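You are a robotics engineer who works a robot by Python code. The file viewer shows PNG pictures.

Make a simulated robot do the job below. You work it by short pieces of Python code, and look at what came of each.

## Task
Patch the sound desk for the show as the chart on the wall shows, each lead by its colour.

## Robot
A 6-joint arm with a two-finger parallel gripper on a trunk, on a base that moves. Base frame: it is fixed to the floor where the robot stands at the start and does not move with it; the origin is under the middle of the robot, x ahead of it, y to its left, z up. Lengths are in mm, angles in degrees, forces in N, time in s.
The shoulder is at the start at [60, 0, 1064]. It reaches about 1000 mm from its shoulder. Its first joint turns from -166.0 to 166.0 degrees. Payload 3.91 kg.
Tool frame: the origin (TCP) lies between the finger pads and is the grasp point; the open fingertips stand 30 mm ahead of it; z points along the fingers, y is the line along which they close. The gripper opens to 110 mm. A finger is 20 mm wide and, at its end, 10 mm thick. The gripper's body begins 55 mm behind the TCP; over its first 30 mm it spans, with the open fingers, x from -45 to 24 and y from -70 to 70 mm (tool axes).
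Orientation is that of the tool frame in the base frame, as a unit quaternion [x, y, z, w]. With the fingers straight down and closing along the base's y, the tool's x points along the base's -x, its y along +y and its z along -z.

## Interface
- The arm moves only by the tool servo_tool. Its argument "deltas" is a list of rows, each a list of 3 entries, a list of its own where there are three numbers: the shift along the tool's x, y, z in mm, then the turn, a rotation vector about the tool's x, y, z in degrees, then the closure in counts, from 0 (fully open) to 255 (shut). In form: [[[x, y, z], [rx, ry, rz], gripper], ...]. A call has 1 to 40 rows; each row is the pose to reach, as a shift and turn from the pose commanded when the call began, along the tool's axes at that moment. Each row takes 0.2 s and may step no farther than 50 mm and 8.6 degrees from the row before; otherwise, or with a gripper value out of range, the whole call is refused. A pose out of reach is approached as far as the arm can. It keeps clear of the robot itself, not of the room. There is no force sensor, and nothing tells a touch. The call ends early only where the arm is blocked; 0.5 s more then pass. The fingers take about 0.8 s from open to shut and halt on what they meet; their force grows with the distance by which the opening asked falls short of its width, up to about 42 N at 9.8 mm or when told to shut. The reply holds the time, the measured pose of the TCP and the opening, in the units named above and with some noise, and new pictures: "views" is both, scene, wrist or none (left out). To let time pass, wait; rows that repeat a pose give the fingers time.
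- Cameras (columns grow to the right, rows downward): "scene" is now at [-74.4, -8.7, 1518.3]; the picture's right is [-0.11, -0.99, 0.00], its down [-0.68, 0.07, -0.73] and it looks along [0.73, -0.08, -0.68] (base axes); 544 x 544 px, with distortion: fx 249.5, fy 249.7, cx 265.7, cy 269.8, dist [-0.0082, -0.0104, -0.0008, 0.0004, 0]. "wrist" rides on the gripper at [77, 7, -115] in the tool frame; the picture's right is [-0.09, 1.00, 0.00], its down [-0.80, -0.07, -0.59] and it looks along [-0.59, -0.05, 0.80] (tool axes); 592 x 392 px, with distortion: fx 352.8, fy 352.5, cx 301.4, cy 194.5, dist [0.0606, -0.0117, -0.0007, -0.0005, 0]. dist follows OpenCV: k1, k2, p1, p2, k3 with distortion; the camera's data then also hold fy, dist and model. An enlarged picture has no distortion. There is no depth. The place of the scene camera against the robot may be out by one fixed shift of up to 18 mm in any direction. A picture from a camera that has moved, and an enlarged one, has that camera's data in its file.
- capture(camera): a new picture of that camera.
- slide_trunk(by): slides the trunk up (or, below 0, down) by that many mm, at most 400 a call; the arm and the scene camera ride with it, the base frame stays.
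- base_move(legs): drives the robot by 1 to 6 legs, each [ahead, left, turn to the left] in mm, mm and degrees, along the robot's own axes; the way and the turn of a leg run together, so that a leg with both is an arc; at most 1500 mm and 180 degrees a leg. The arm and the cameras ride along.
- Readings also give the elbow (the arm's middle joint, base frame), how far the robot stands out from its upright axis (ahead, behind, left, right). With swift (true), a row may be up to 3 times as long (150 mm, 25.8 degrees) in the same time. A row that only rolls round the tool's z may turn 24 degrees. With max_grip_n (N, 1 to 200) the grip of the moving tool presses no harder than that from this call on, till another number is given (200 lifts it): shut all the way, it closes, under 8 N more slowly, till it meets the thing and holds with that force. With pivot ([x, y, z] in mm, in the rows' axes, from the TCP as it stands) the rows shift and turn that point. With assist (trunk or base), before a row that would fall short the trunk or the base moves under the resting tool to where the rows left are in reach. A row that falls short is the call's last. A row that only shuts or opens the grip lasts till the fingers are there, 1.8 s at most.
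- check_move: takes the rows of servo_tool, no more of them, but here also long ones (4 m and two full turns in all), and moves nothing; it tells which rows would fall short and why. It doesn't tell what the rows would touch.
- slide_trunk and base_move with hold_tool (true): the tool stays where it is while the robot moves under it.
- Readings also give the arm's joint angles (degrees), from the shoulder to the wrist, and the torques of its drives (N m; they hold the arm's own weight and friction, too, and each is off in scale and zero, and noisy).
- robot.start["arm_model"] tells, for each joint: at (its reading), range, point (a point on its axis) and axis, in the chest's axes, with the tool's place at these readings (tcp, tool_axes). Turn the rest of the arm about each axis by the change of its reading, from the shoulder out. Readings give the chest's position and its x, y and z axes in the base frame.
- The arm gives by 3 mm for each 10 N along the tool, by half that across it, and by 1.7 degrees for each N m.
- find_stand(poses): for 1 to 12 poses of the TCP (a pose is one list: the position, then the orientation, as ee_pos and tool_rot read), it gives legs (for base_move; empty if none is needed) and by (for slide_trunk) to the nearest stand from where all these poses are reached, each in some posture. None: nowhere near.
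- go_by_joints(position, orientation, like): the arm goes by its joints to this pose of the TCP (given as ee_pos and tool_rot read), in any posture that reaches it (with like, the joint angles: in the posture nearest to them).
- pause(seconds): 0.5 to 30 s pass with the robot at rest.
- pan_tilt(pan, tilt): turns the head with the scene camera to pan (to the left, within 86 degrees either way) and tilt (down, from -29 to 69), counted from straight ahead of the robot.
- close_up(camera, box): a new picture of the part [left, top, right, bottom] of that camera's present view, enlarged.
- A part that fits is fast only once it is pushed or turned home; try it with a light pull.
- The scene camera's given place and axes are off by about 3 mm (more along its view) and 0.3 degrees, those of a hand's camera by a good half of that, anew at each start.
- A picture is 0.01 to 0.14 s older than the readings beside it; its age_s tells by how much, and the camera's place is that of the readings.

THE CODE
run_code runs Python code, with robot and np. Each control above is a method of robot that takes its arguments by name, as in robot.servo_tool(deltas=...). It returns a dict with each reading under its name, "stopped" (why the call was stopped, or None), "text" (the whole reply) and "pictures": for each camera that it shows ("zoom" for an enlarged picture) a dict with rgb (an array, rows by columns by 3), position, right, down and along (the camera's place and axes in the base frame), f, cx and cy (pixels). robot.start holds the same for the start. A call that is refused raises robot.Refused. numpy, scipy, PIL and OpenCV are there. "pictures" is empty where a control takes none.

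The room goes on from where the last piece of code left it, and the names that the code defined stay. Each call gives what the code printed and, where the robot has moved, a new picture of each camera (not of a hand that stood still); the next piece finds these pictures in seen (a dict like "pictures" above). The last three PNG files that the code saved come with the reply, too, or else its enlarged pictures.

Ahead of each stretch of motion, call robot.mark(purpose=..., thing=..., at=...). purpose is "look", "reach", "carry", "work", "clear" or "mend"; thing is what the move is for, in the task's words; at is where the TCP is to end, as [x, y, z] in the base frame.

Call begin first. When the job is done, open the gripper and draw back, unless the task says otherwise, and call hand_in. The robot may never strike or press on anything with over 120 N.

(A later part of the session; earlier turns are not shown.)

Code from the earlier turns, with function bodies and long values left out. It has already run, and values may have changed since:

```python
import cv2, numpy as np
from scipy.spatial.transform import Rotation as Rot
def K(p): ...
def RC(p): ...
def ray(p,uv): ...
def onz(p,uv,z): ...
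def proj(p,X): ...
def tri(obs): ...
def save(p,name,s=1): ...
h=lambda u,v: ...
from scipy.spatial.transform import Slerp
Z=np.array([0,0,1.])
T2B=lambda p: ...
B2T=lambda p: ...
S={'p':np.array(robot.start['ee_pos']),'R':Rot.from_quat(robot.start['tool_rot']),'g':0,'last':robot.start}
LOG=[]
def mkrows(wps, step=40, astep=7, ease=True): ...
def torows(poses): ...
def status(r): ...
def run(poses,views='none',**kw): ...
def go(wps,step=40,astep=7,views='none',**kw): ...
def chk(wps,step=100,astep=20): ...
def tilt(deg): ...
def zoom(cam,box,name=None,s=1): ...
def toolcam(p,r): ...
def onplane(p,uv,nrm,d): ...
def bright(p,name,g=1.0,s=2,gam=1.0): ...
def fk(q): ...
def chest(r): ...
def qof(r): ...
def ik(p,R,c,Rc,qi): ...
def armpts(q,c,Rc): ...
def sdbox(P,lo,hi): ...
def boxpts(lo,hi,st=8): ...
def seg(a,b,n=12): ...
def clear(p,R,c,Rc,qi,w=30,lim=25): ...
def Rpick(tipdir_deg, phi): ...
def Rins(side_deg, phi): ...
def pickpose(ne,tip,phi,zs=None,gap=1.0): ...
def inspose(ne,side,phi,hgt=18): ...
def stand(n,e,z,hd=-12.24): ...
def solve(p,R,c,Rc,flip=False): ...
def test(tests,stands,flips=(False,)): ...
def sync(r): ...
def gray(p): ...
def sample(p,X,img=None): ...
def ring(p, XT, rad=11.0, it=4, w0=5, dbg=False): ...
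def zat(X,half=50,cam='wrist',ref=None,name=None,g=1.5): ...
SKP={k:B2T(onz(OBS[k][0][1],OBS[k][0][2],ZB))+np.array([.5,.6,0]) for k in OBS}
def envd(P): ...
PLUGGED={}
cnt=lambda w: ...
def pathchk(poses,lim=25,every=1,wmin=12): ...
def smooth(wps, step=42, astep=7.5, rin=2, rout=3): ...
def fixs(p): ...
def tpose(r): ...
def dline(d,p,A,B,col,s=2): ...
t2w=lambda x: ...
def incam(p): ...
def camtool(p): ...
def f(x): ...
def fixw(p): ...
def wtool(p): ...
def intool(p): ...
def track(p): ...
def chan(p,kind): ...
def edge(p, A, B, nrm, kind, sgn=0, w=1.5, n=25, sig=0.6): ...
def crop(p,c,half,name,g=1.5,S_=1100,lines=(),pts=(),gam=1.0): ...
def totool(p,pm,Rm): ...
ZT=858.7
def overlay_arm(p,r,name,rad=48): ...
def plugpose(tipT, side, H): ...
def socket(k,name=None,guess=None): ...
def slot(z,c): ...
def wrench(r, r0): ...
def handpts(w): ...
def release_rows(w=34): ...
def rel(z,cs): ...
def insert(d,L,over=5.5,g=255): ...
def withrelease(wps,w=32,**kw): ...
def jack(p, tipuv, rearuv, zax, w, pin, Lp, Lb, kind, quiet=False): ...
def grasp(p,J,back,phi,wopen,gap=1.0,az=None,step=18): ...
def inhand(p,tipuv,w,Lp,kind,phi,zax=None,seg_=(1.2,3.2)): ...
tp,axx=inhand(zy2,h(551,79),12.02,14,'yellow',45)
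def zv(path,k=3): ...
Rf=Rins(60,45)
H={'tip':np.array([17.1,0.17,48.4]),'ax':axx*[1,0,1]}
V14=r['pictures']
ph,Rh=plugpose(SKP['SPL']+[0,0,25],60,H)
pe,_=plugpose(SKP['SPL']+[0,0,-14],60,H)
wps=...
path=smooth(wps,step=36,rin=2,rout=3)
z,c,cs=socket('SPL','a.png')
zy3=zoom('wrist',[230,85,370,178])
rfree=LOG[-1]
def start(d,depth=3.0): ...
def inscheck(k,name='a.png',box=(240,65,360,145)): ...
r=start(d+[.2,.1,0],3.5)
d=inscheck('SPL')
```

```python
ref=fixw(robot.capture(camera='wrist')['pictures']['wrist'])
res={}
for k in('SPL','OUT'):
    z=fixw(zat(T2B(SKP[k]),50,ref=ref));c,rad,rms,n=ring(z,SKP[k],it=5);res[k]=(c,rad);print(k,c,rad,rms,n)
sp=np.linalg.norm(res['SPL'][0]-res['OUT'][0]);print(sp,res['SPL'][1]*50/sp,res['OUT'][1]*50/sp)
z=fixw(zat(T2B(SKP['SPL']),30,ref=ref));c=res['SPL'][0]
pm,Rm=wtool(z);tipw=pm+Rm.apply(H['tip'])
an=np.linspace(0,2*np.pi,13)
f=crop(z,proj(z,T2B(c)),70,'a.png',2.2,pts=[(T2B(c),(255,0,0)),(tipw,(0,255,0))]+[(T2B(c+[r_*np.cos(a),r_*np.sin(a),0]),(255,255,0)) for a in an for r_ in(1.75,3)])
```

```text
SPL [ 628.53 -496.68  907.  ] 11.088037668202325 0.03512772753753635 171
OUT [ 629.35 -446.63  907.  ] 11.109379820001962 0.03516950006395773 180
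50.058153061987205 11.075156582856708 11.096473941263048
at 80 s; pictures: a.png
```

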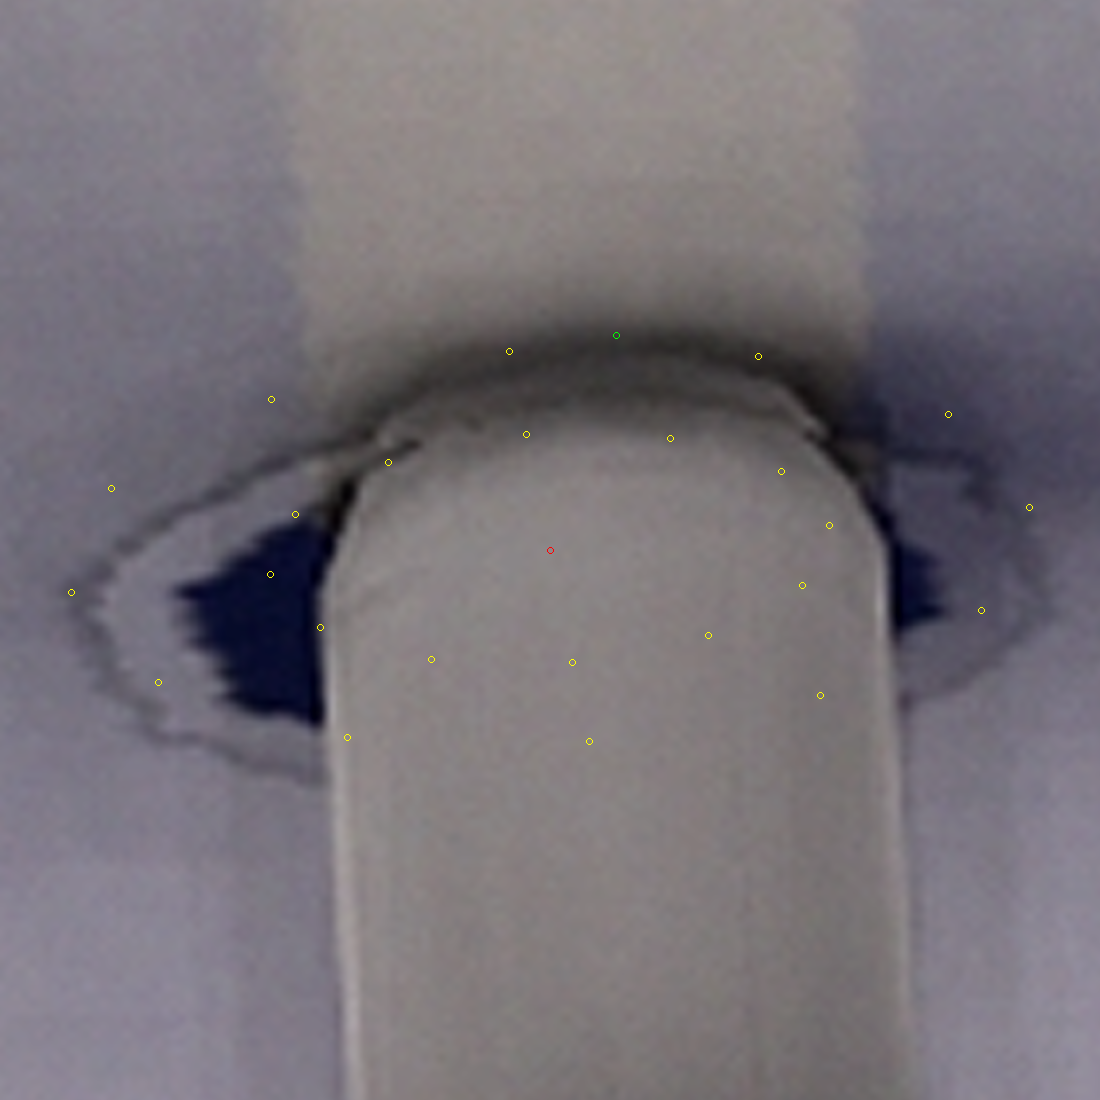

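```python
RR=11.09;ZB=906.6
for k in SKP: SKP[k][2]=ZB
z,c,cs=socket('SPL');d=rel(z,cs)
p0=S['p'].copy();lat=np.array([d[0],d[1],0])*1.1
robot.mark(purpose='mend',thing='yellow lead, plug into SPLITTER IN',at=(p0+T2B(lat)).tolist())
r=run([(p0+T2B(lat*a+[0,0,b]),S['R'],255) for a,b in[(.2,3),(1,4.6),(1,4),(1,1.5),(1,-1.5)]],views='wrist');d=inscheck('SPL')
```

```text
SPL on plane [ 628.03 -497.46  906.6 ] rad 11.152 rms 0.035 n 171 by size [ 628.53 -496.7   906.99]
cam-tool err [-2.2  -2.73  3.87] [-0.41  0.1  -0.1 ]
tip [ 629.83 -495.61  906.33] delta [-1.3  -1.1   0.66] axis [-0.0018, -0.0072, -1.0] y [0.8651, -0.5016, 0.002]
t 81.5 stop None T [ 641.12 -476.61  948.  ] err [-0.6  -2.23  0.96] rerr [-0.12 -0.08  0.1 ] w 10.8 q [7.7, 63.3, 0.0, 72.7, -44.1, 71.3, 137.5] tq [-1.55, -23.92, 0.22, -4.78, -0.49, 0.21, -0.01] chest [9.3, -228.9, 1117.4]
SPL on plane [ 631.41 -492.69  906.6 ] rad 10.849 rms 0.033 n 170 by size [ 629.51 -495.62  905.12]
cam-tool err [-1.15 -1.92  0.62] [-0.2   0.01  0.07]
ring(by size) - tip [-0.08  0.24  3.63] force [ 0.37 -3.67  2.3 ]
at 82 s; pictures: scene, wrist, a.png
```

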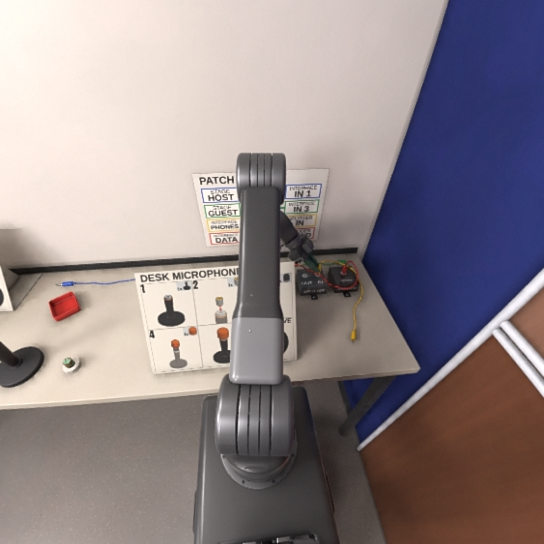

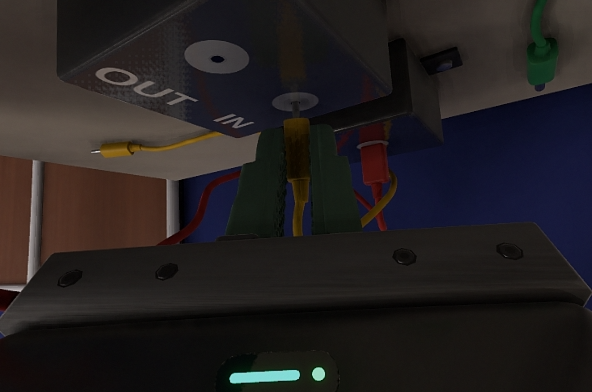

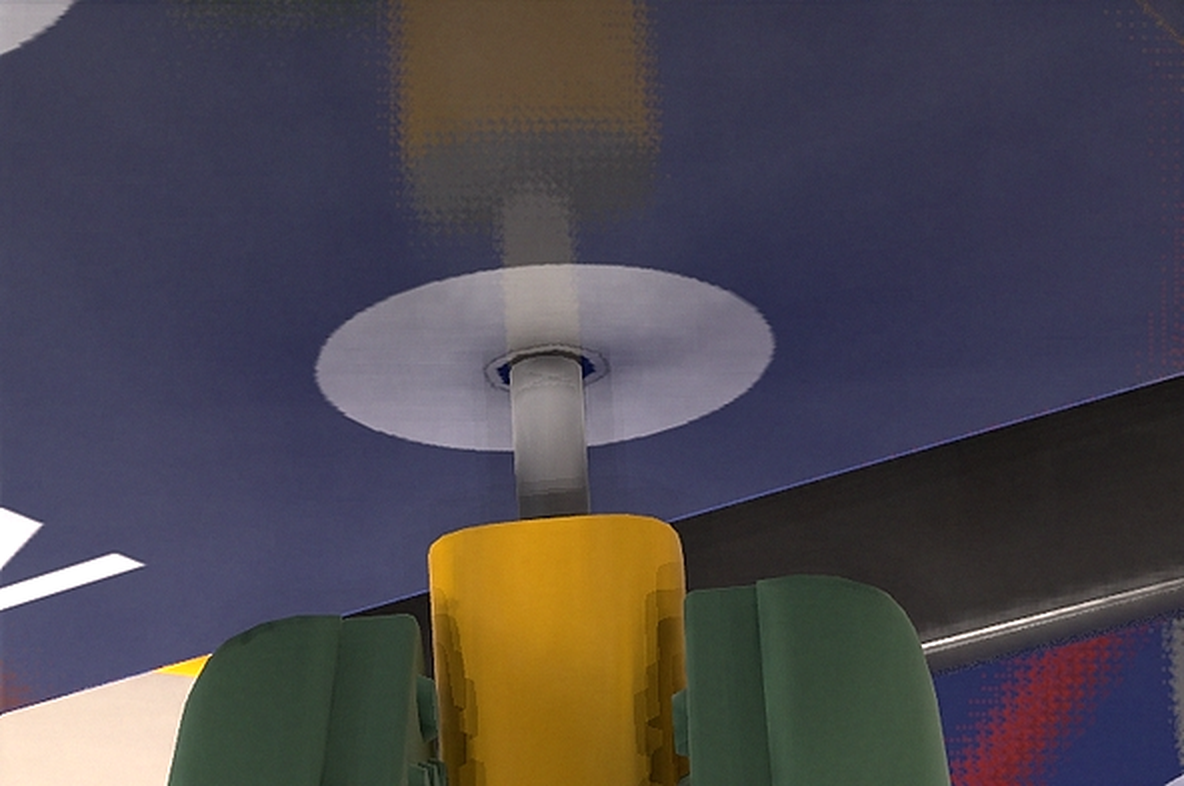

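```python
def home(rem,over=5.5,lat=(0,0)):
    p0=S['p'].copy();n=int(np.ceil(rem/(3.6 if rem<15 else 5.5)))
    zs=[rem*(i+1)/n for i in range(n)]+[rem+over*.55,rem+over*.9,rem+over]
    return run([(p0+T2B([lat[0],lat[1],-b]),S['R'],255) for b in zs],views='wrist')
robot.mark(purpose='work',thing='yellow lead, plug into SPLITTER IN',at=(S['p']-Z*10.6).tolist())
r=home(10.6,5.2);d=inscheck('SPL',box=(240,85,360,165))
```

```text
t 82.9 stop None T [ 641.88 -476.35  938.3 ] err [ 0.16 -1.96  7.06] rerr [-0.75  0.6  -0.01] w 10.8 q [7.6, 64.8, 0.0, 72.1, -44.6, 71.3, 138.2] tq [-2.68, -16.5, 0.23, -2.95, 1.56, -2.32, 0.03] chest [7.4, -227.7, 1118.9]
SPL on plane [ 628.81 -495.37  906.6 ] rad 11.078 rms 0.053 n 127 by size [ 628.72 -495.51  906.54]
cam-tool err [-1.36 -1.04  7.71] [-0.8   0.31 -0.07]
ring(by size) - tip [-0.38 -0.08 13.5 ] force [-1.67 -4.84 16.27]
at 83 s; pictures: scene, wrist, a.png
```

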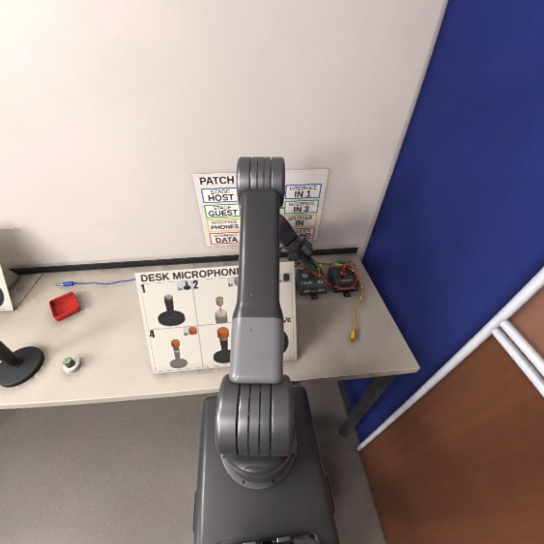

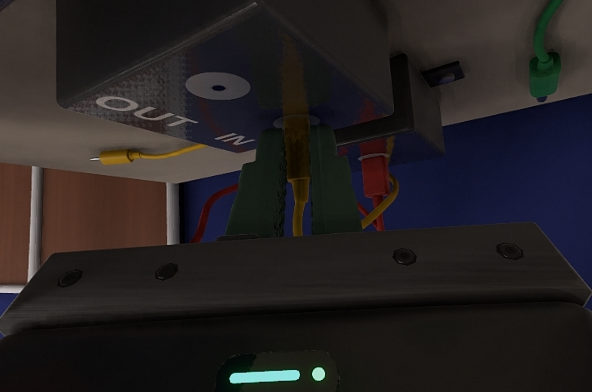

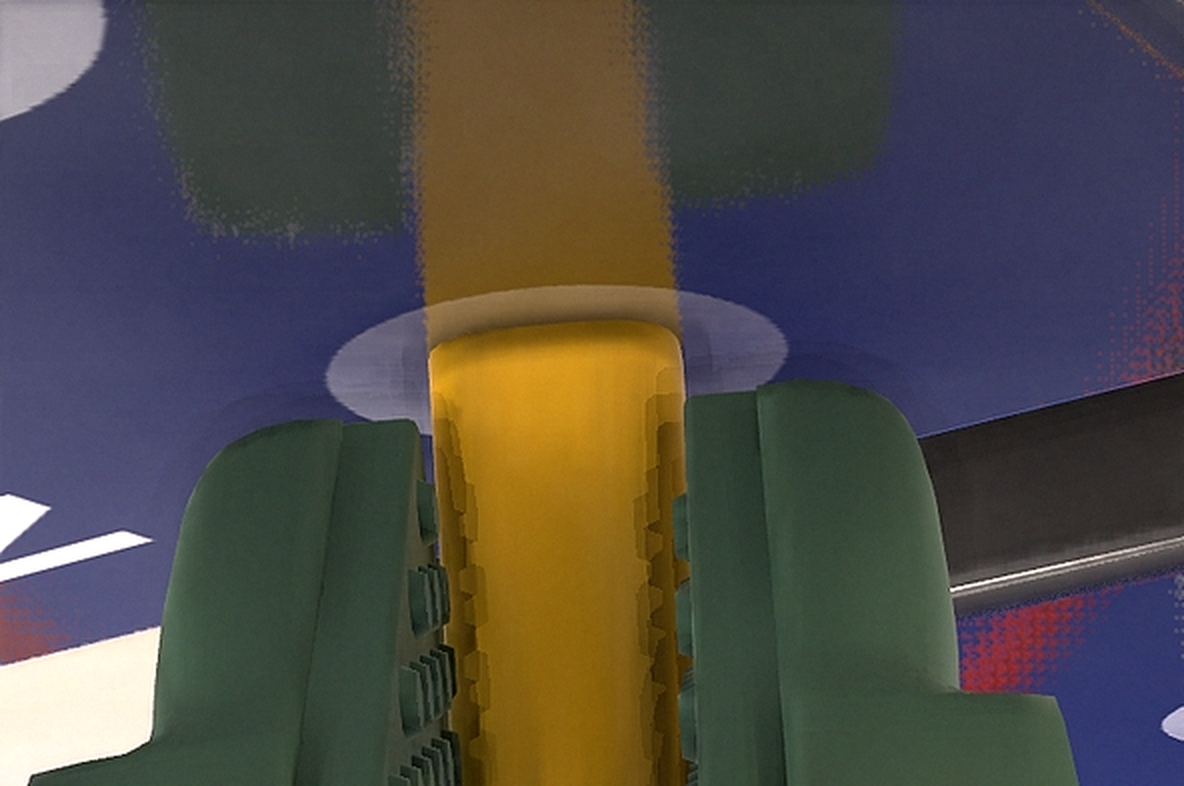

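```python
def pull(k,up=7.0,box=(240,85,360,165)):
    p0=S['p'].copy()
    r=run([(p0+Z*q,S['R'],255) for q in(up*.5,up*.86,up)],views='wrist');return inscheck(k,box=box)
d=pull('SPL',7.2)
zs15=fixs(zoom('scene',[285,240,395,350],'b.png',2))
```

```text
t 84.0 stop None T [ 641.75 -476.68  938.5 ] err [ 0.03 -2.3   0.06] rerr [-0.15  0.14 -0.07] w 10.8 q [7.7, 64.4, 0.0, 72.5, -44.3, 70.8, 138.0] tq [0.34, -26.24, -0.07, -5.29, -1.02, 0.48, -0.06] chest [8.9, -228.1, 1118.8]
SPL on plane [ 629.01 -497.06  906.6 ] rad 11.160 rms 0.051 n 126 by size [ 629.56 -496.21  906.97]
cam-tool err [-0.79 -2.31  1.19] [-0.11  0.13  0.08]
ring(by size) - tip [-0.3  -0.03 13.52] force [ 1.6  -0.66 -2.17]
at 84 s; pictures: scene, wrist, a.png, b.png
```

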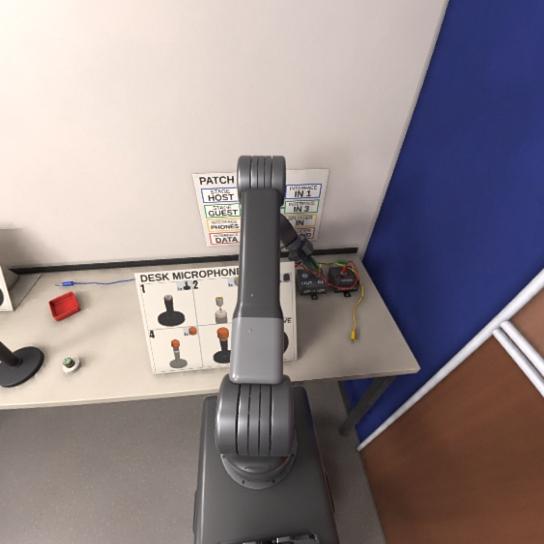

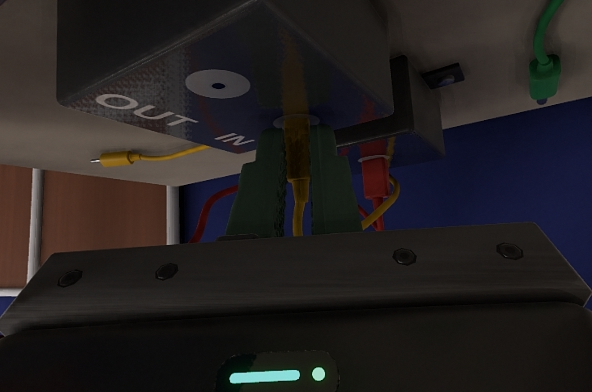

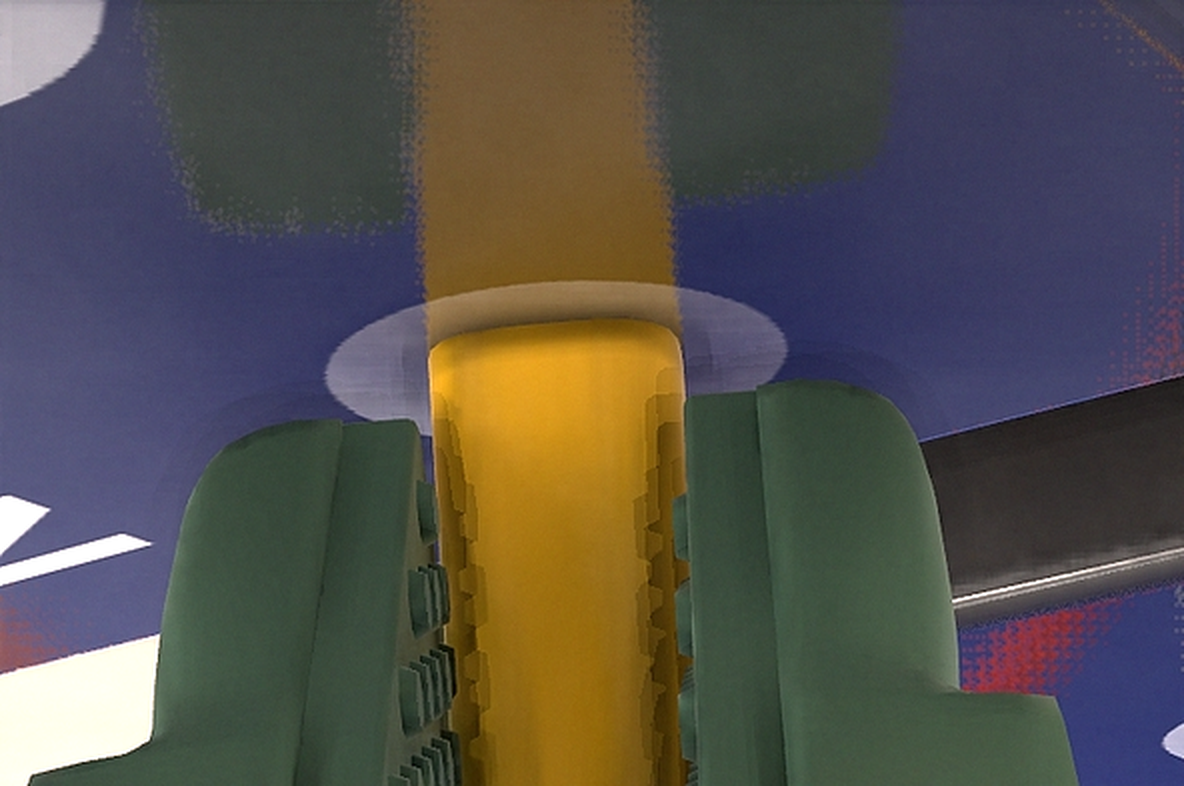

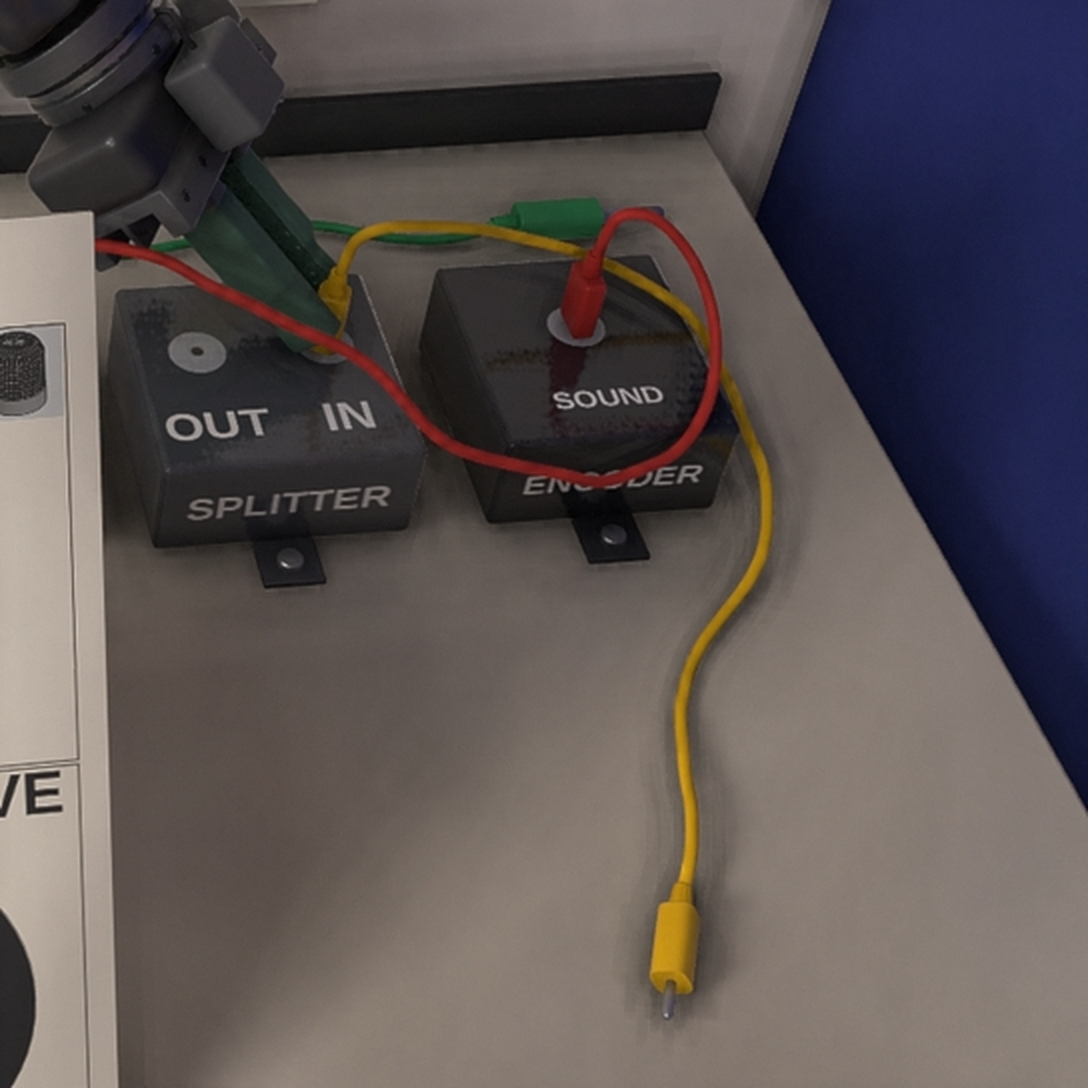

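```python
PLUGGED['SPL']=(SKP['SPL'],39)
T=B2T(onz(zs15,h(668,1017),864.7));B=B2T(onz(zs15,h(682,890),864.7));dd=(T-B)/np.linalg.norm(T-B);az=np.degrees(np.arctan2(dd[1],dd[0]));print(T,B,az)
pg,Rg=pickpose(T-dd*32.5,az,48);hov=pg+Z*38
p0,R0_=S['p'].copy(),S['R'];mid=Slerp([0,1],Rot.concatenate([R0_,Rg]))
path=withrelease([(p0-R0_.apply([0,0,32])+Z*22,R0_,cnt(26)),(T2B([600,-470,1065]),mid(.3),cnt(26)),(T2B([470,-520,1030]),mid(.72),cnt(26)),(hov,Rg,cnt(26))],w=26,rin=1,rout=2)
Q=pathchk(path,25);print(clear(pg,Rg,*chest(S['last']),Q[-1],w=24,lim=35))
robot.mark(purpose='reach',thing='yellow lead, free plug',at=pg.tolist())
r=run(path,views='both');V16=r['pictures'];track(V16['wrist'])
zy4=fixw(zat(T2B(T-dd*20),65,name='a.png',g=1.5))
```

```text
[ 354.48 -541.6   864.7 ] [ 399.82 -563.46  864.7 ] 154.26556586201815
21 rows {'finger-split': (3.6, 0), 'finger-plugSPL': (0.1, 0)}
 qend [38. 64. 73. -9. 90. -8.] min [  6.  44.  71. -44.  71.  -8.] max [ 38.  64.  78.  -6.  90. 138.] maxstep [3. 4. 1. 4. 3. 9.] min|q5| 71.0
(array([37.88, 67.82, 72.28, -9.01, 87.16, -7.72]), {'finger-table': 1.0})
t 89.4 stop None T [ 397.58 -564.34  924.3 ] err [-0.23 -1.85 -0.91] rerr [-0.11  0.23 -0.03] w 25.8 q [38.0, 63.8, 0.0, 73.0, -9.1, 90.5, -8.2] tq [-0.08, -24.37, -0.29, -3.95, -0.74, 0.78, 0.01] chest [7.9, -229.7, 1118.7]
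cam-tool err [-1.97 -1.53 -0.82] [-0.1   0.2   0.02]
at 89 s; pictures: scene, wrist, a.png
```

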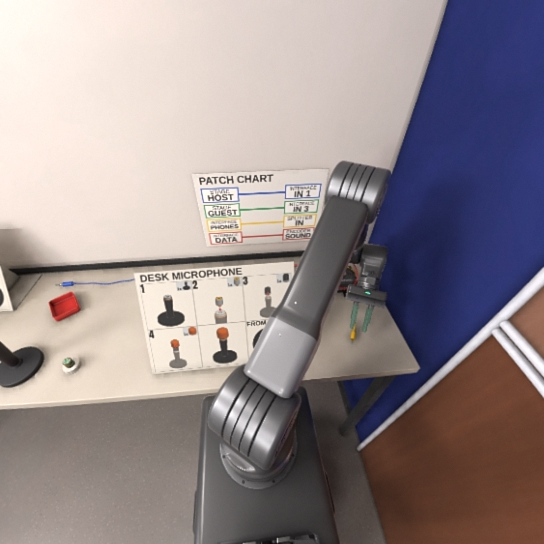

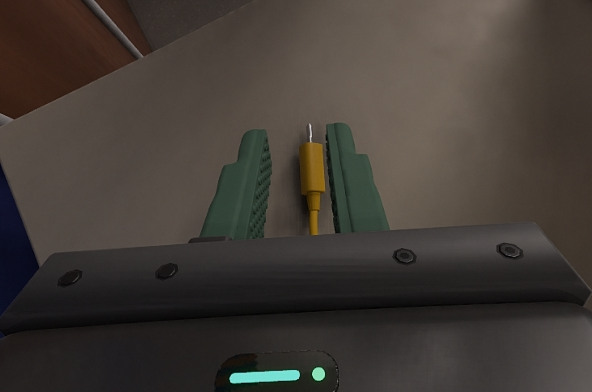

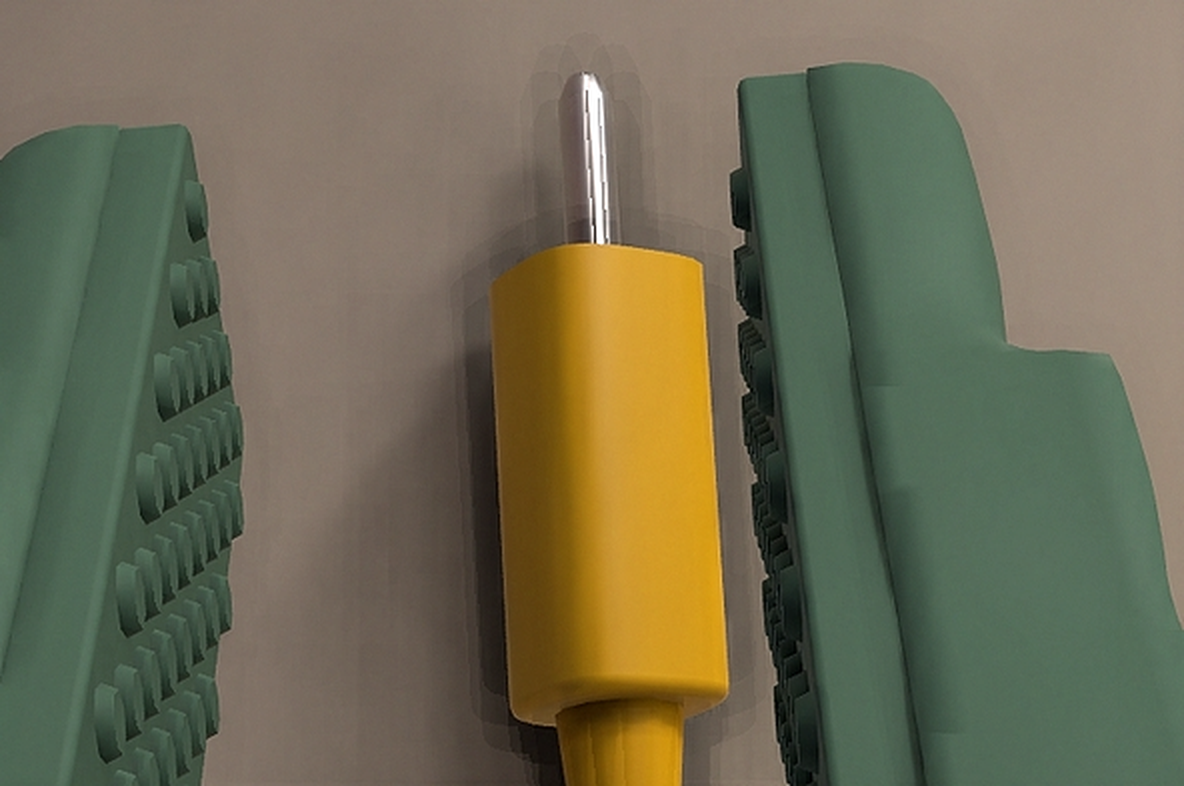

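```python
J=jack(zy4,h(586,72),h(619,705),ZT+6.6,13.4,3.5,14,28,'yellow')
path=grasp(zy4,J,18.5,48,24,gap=1.4);pathchk(path,12)
r=run(path,views='wrist');V17=r['pictures'];pmG,RmG=track(V17['wrist']);print('corner',B2T(pmG+RmG.apply([-10,0,30])))
zy5=fixw(zoom('wrist',[230,85,370,178]));bright(zy5,'a.png',1.5)
```

```text
tip [ 353.6  -537.96  865.3 ] front [ 366.24 -544.2   865.3 ] az 153.69 w 13.44 pinlen 14.10 bodylen 30.34 pin 3.40
delta [  1.14   4.89 -36.82]
6 rows {'finger-table': (2.2, 3)}
 qend [37. 67. 73. -8. 87. -7.] min [37. 64. 73. -9. 87. -8.] max [38. 67. 73. -8. 90. -7.] maxstep [0. 2. 0. 0. 1. 0.] min|q5| 87.0
t 91.3 stop None T [ 399.41 -558.62  888.9 ] err [ 0.53 -0.88  0.51] rerr [ 0.09 -0.06  0.04] w 12.2 q [37.7, 67.5, 0.0, 72.6, -8.3, 87.3, -7.3] tq [-0.52, -24.64, -0.18, -3.58, -0.69, 0.88, 0.0] chest [7.9, -229.8, 1118.7]
cam-tool err [-0.59 -1.57  0.61] [ 0.05  0.   -0.02]
corner [ 384.3  -552.36  861.5 ]
at 91 s; pictures: scene, wrist, a.png
```

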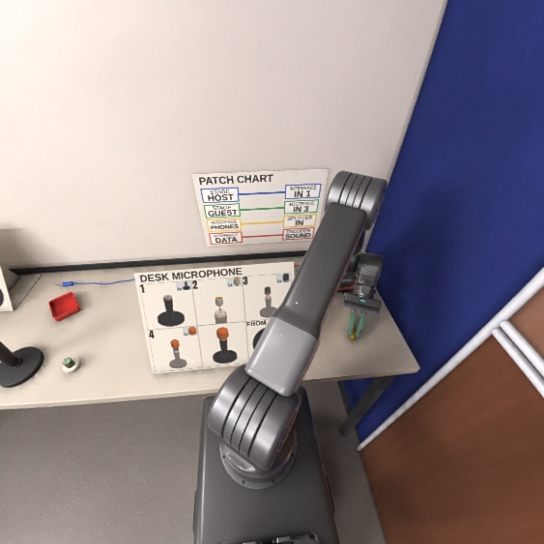

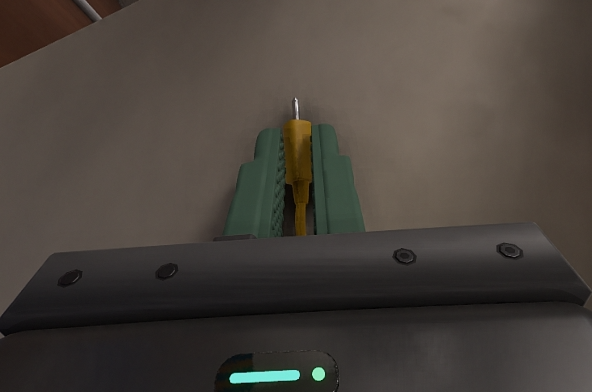

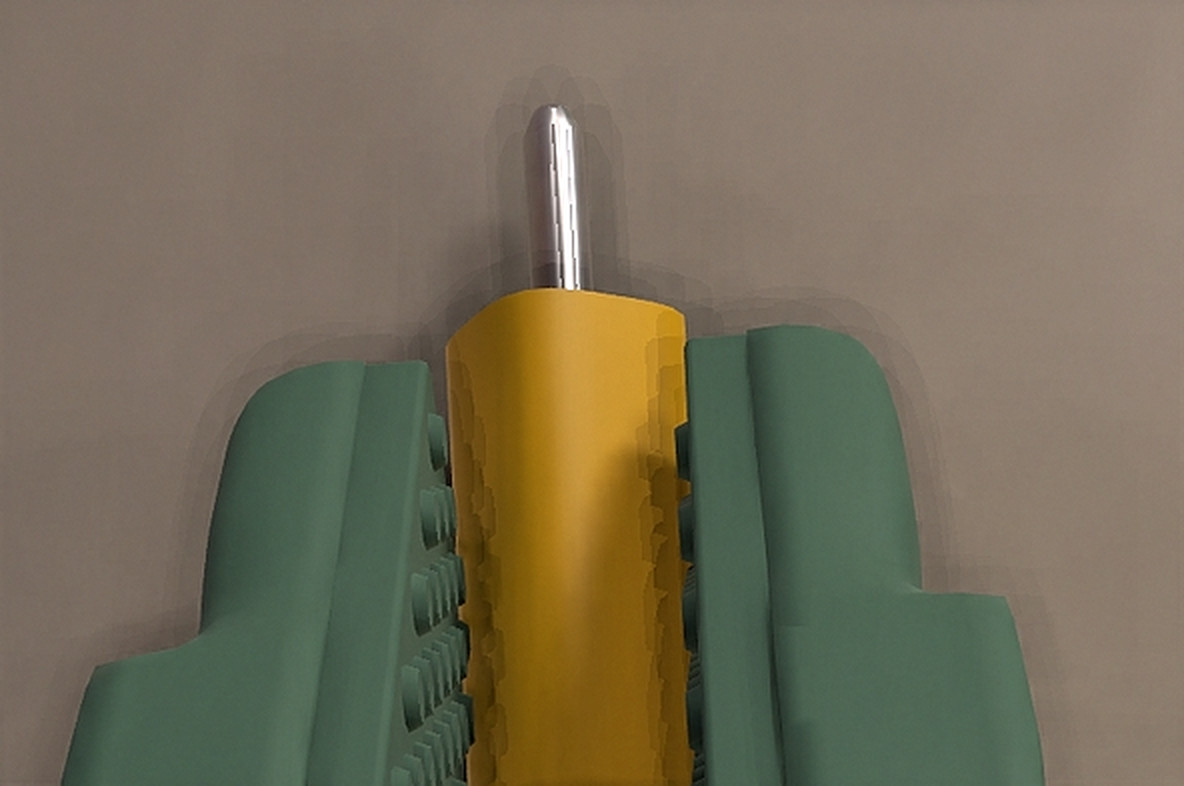

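```python
tp,axx=inhand(zy5,h(554,104),13.43,14,'yellow',48,zax=ZT+6.7,seg_=(1.0,2.5));print(axx)
print('from hover',RmG.inv().apply(T2B([*B2T(onz(zy5,h(554,104),865.4))])-pmG))
H={'tip':tp-axx*.35,'ax':axx*[1,0,1]}
ph,Rh=plugpose(SKP['PHONES']+[0,0,16],75,H);pe,_=plugpose(SKP['PHONES']+[0,0,-14],75,H)
wps=[(T2B([435,-595,1010]),Rpick(145,32),255),(T2B([540,-635,1150]),Rpick(125,5),255),(T2B([600,-590,1290]),Rpick(105,-15),255),(T2B([545,-500,1240]),Rpick(92,-22),255),(T2B([525,-470,1090]),Rpick(85,-20),255),(T2B([575,-390,1050]),Rpick(78,-30),255),(ph+T2B([-8,-8,42]),Rh,255),(ph,Rh,255)]
path=smooth(wps,step=42,rin=1,rout=3);Q=pathchk(path,30);print(clear(pe,Rh,*chest(S['last']),Q[-1],w=13,lim=35))
print([(B2T(p+R.apply(H['tip'])).round(0).tolist(),round(np.linalg.norm(B2T(p)-SKP['SPL']-[0,0,40]))) for p,R,g in path])
```

```text
W 13.470 -> dz 0.47; off -0.04; pinlen 14.32 tipT [ 355.06 -537.84  865.4 ]
 tip tool [14.73  0.05 51.66]
 tip tool [14.92  0.08 51.17]
[ 0.67 -0.    0.74]
from hover [14.73  0.05 51.66]
27 rows {'finger-table': (21.1, 0), 'body-card': (27.0, 19)}
 qend [-12.  56.  83. -40.  69. 141.] min [-12.  23.  50. -40.  52.  -7.] max [ 41.  65.  98.   1.  89. 141.] maxstep [ 6.  5. 10.  6.  5. 13.] min|q5| 52.0
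(array([-11.56,  59.16,  82.96, -40.97,  66.28, 143.26]), {'finger-iface': 4.9, 'finger-plugDATA': 33.4})
[([361.0, -542.0, 882.0], 240), ([374.0, -553.0, 917.0], 231), ([390.0, -564.0, 951.0], 227), ([409.0, -576.0, 983.0], 228), ([435.0, -590.0, 1011.0], 230), ([465.0, -604.0, 1038.0], 235), ([496.0, -615.0, 1065.0], 245), ([524.0, -620.0, 1094.0], 259), ([546.0, -617.0, 1128.0], 279), ([566.0, -612.0, 1164.0], 304), ([584.0, -605.0, 1200.0], 331), ([598.0, -595.0, 1231.0], 354), ([593.0, -576.0, 1233.0], 351), ([573.0, -545.0, 1219.0], 334), ([553.0, -516.0, 1200.0], 316), ([540.0, -499.0, 1166.0], 287), ([534.0, -492.0, 1126.0], 251), ([530.0, -487.0, 1085.0], 216), ([526.0, -478.0, 1044.0], 184), ([535.0, -453.0, 1019.0], 164), ([557.0, -424.0, 1007.0], 156), ([578.0, -395.0, 995.0], 159), ([597.0, -363.0, 986.0], 176), ([616.0, -333.0, 975.0], 198), ([628.0, -319.0, 953.0], 206), ([631.0, -316.0, 933.0], 205), ([632.0, -315.0, 923.0], 204)]
at 91 s; pictures: none, as the robot has not moved
```

```python
H['tip']=np.array([14.83,0.06,51.4])-axx*.35
path=smooth(wps[:5],step=42,rin=1,rout=2);Q=pathchk(path,30)
robot.mark(purpose='carry',thing='yellow lead, plug for INTERFACE PHONES',at=pe.tolist())
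r=run(path,views='both');V18=r['pictures']
zs16=zoom('scene',[270,190,430,350],'a.png',2)
```

```text
21 rows {'finger-table': (20.3, 0)}
 qend [ 15.  30.  97. -25.  52.  95.] min [ 15.  23.  49. -25.  52.  -7.] max [41. 65. 97.  1. 89. 95.] maxstep [ 3.  5.  9.  4.  5. 10.] min|q5| 52.0
t 96.0 stop None T [ 523.99 -472.04 1089.3 ] err [-1.01 -2.04 -0.7 ] rerr [0.25 0.07 0.05] w 12.2 q [16.1, 29.9, 0.0, 96.7, -25.0, 52.2, 94.1] tq [-0.03, -17.07, -0.28, -6.13, -0.82, -0.05, -0.02] chest [8.9, -229.3, 1118.5]
at 96 s; pictures: scene, wrist, a.png
```

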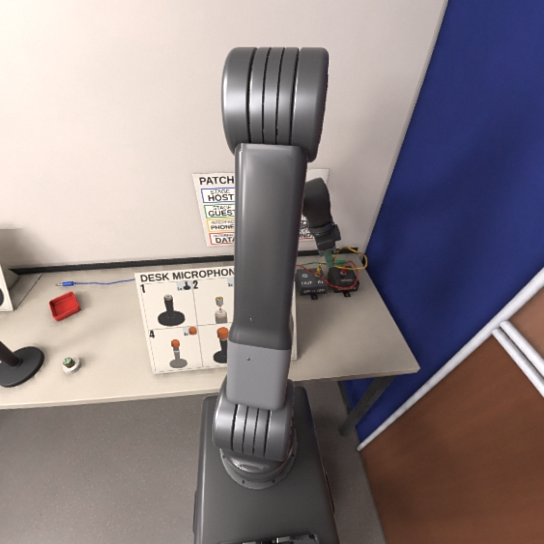

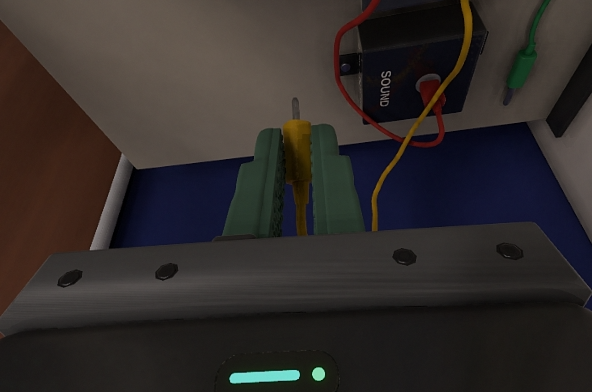

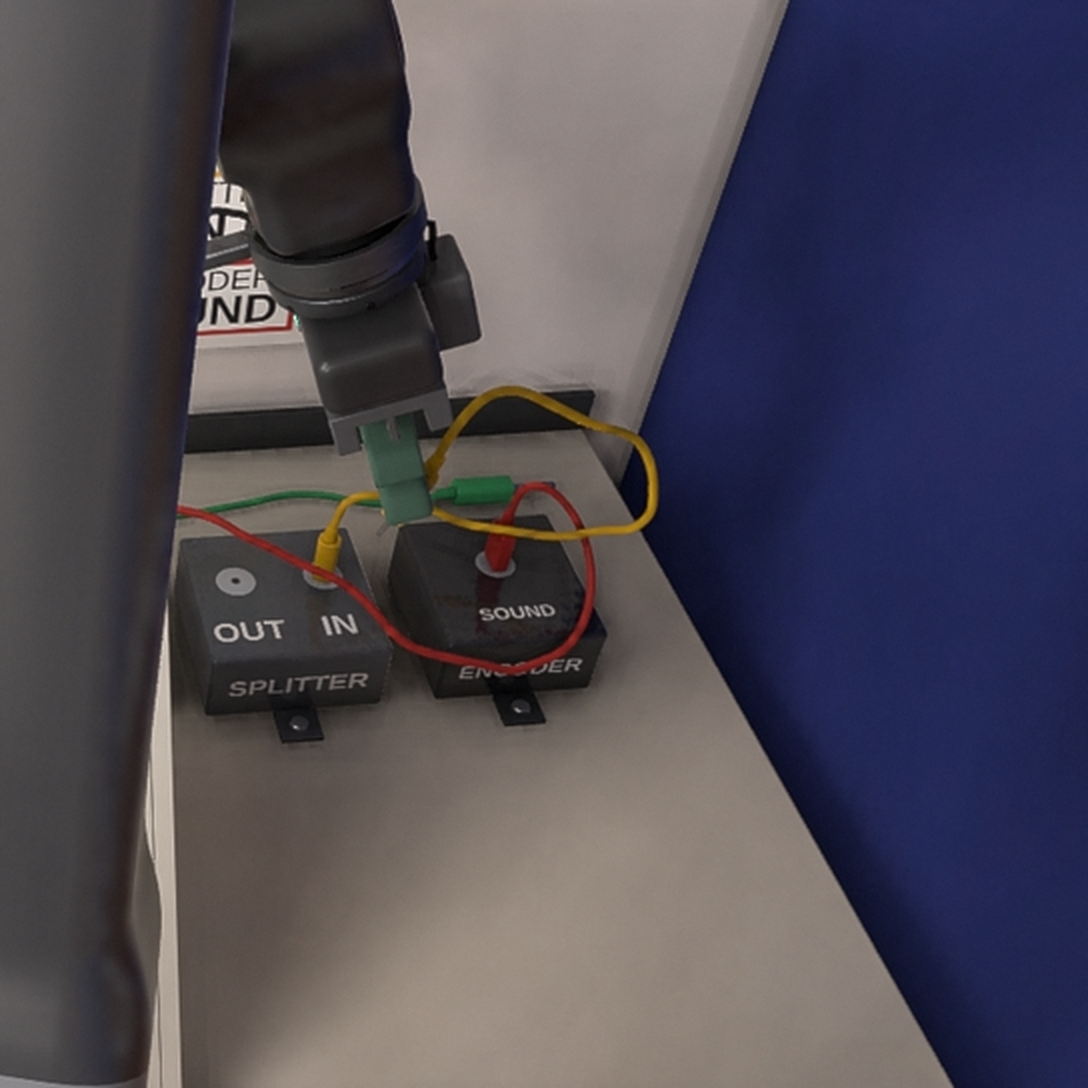

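```python
ph,Rh=plugpose(SKP['PHONES']+[0,0,12],75,H)
path=smooth([(T2B([572,-390,1062]),Rpick(78,-30),255),(ph+T2B([-8,-8,55]),Rh,255),(ph,Rh,255)],step=36,rin=1,rout=3);Q=pathchk(path,30)
r=run(path,views='both');V19=r['pictures']
z,c,cs=socket('PHONES','a.png');d=rel(z,cs)
zy6=zoom('wrist',[230,85,370,178]);bright(zy6,'b.png',2)
zs17=zoom('scene',[260,210,400,350],'c.png',2)
```

```text
10 rows {'body-card': (22.8, 1)}
 qend [-12.  56.  83. -40.  68. 141.] min [-12.  31.  83. -40.  53. 100.] max [ 13.  56.  97. -28.  72. 141.] maxstep [ 5.  5.  4.  4.  4. 10.] min|q5| 53.0
t 98.5 stop None T [ 638.16 -293.17  966.7 ] err [ 0.09 -0.41  0.32] rerr [-0.05 -0.08  0.3 ] w 12.2 q [-11.2, 56.1, 0.0, 83.7, -40.7, 67.6, 141.3] tq [0.47, -22.8, 0.1, -4.72, -0.81, 0.59, -0.08] chest [9.3, -227.2, 1118.6]
PHONES on plane [ 632.16 -316.18  906.6 ] rad 11.078 rms 0.043 n 180 by size [ 632.11 -316.35  906.49]
cam-tool err [-1.75 -2.07  0.55] [-0.04 -0.14  0.27]
tip [ 630.57 -317.46  919.15] delta [  1.54   1.11 -12.66] axis [0.0024, -0.0007, -1.0] y [0.9671, -0.2542, 0.0025]
at 99 s; pictures: scene, wrist, a.png, b.png, c.png
```

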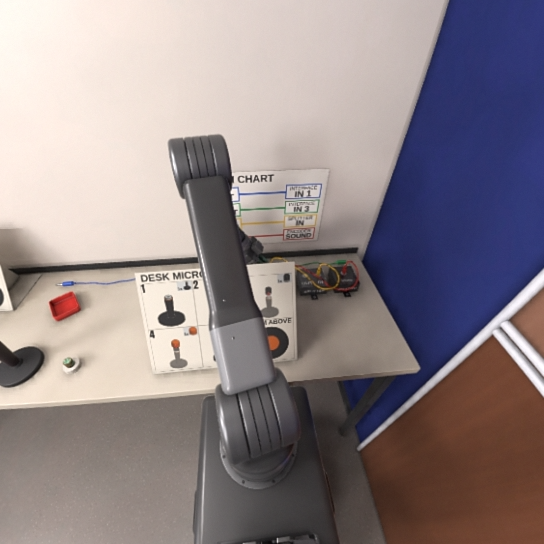

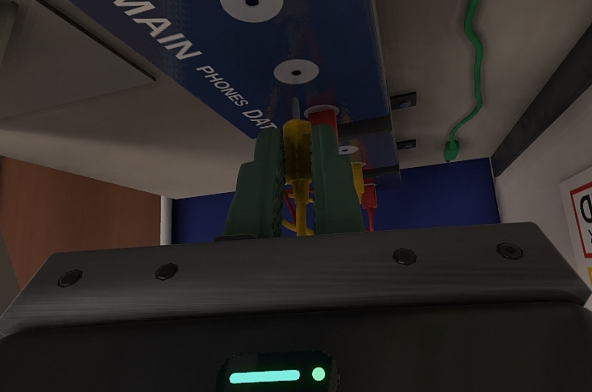

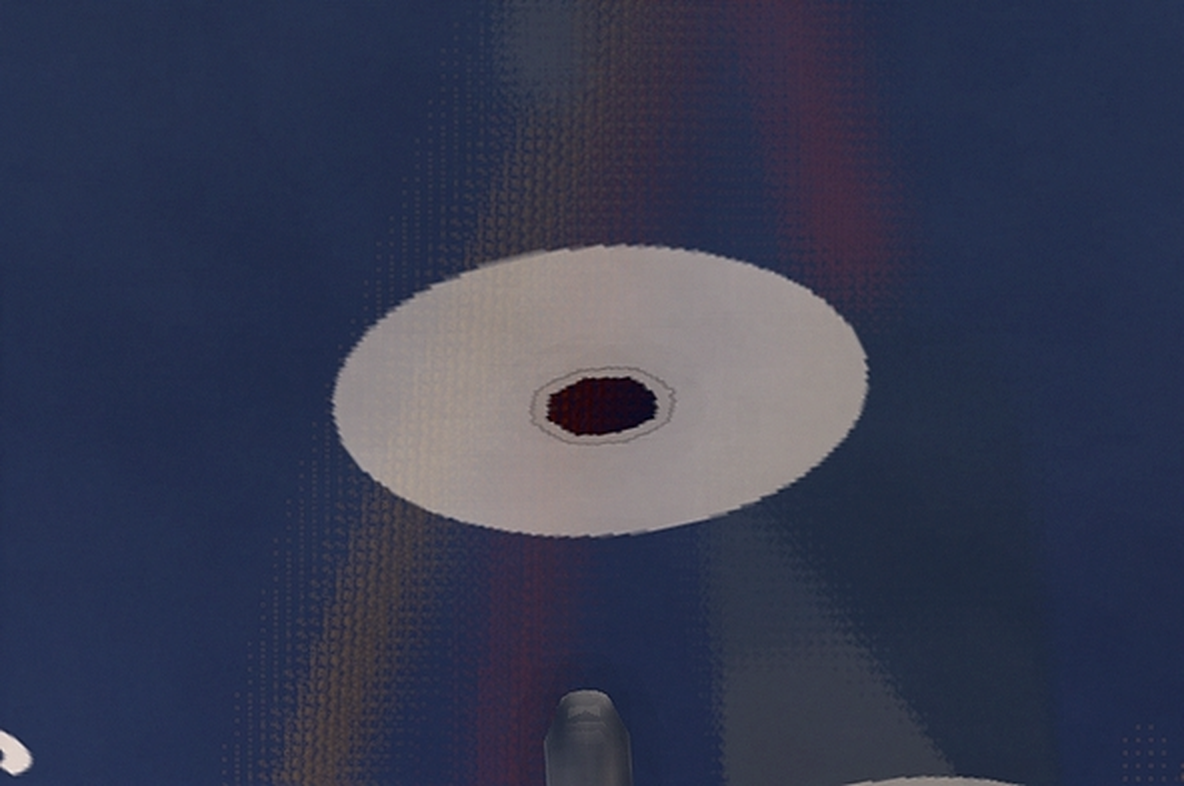

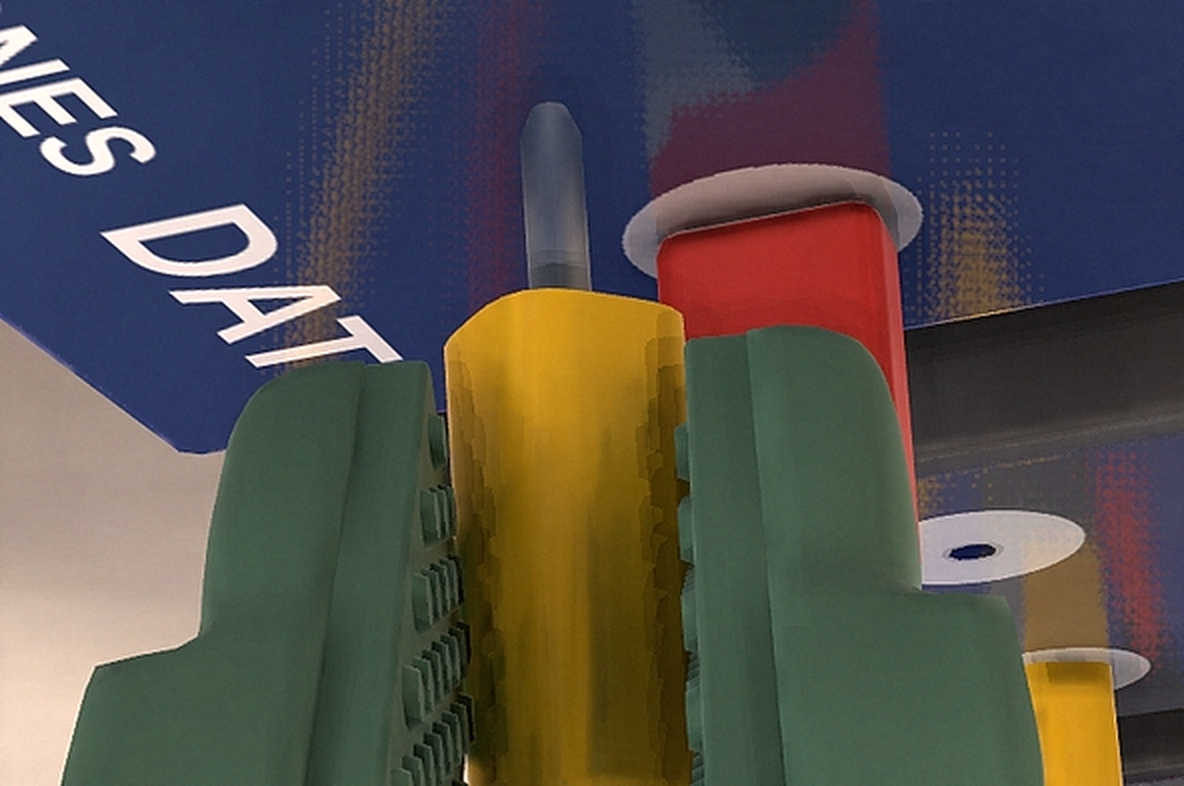

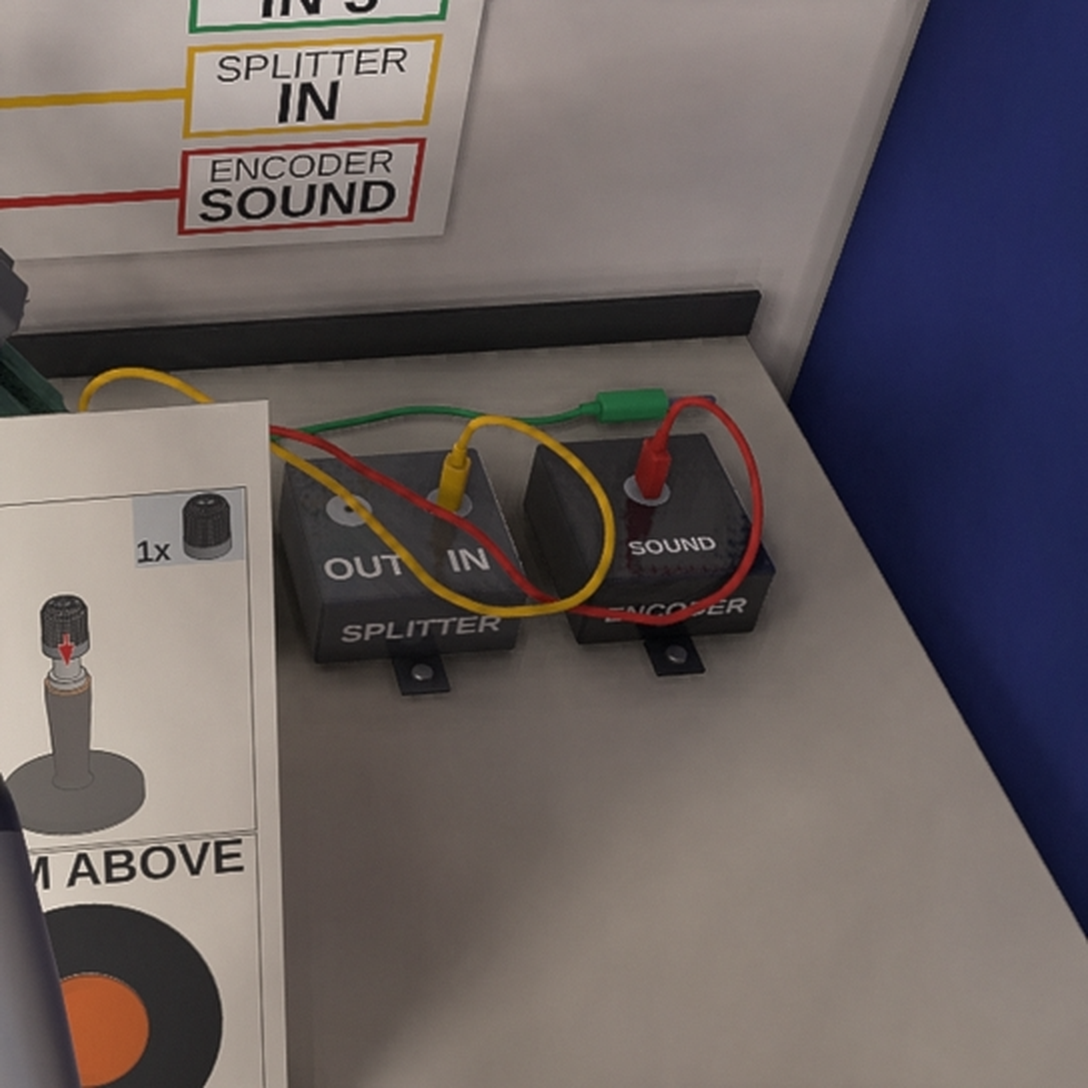

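```python
rfree=LOG[-1];H['tip'][1]=-0.2;d=rel(z,cs)
robot.mark(purpose='work',thing='yellow lead, plug into INTERFACE PHONES',at=(S['p']+T2B(d+[0,0,-14])).tolist())
r=start(d,3.5);d=inscheck('PHONES')
```

```text
cam-tool err [-1.75 -2.07  0.55] [-0.04 -0.14  0.27]
tip [ 630.31 -317.4   919.15] delta [  1.79   1.05 -12.66] axis [0.0024, -0.0007, -1.0] y [0.9671, -0.2542, 0.0025]
t 99.8 stop None T [ 638.84 -291.59  953.3 ] err [-1.02  0.12  3.07] rerr [-0.33 -0.12  0.25] w 12.2 q [-11.4, 57.8, 0.0, 83.3, -41.1, 66.9, 142.5] tq [-1.1, -20.76, 0.26, -3.86, -0.23, -0.13, 0.01] chest [8.9, -227.1, 1118.7]
PHONES on plane [ 631.81 -317.14  906.6 ] rad 11.122 rms 0.043 n 170 by size [ 631.95 -316.7   906.83]
cam-tool err [-2.59 -1.5   3.16] [-0.34 -0.17  0.22]
ring(by size) - tip [ 0.68 -0.68  1.1 ] force [ 1.18 -3.17  3.92]
at 100 s; pictures: scene, wrist, a.png
```

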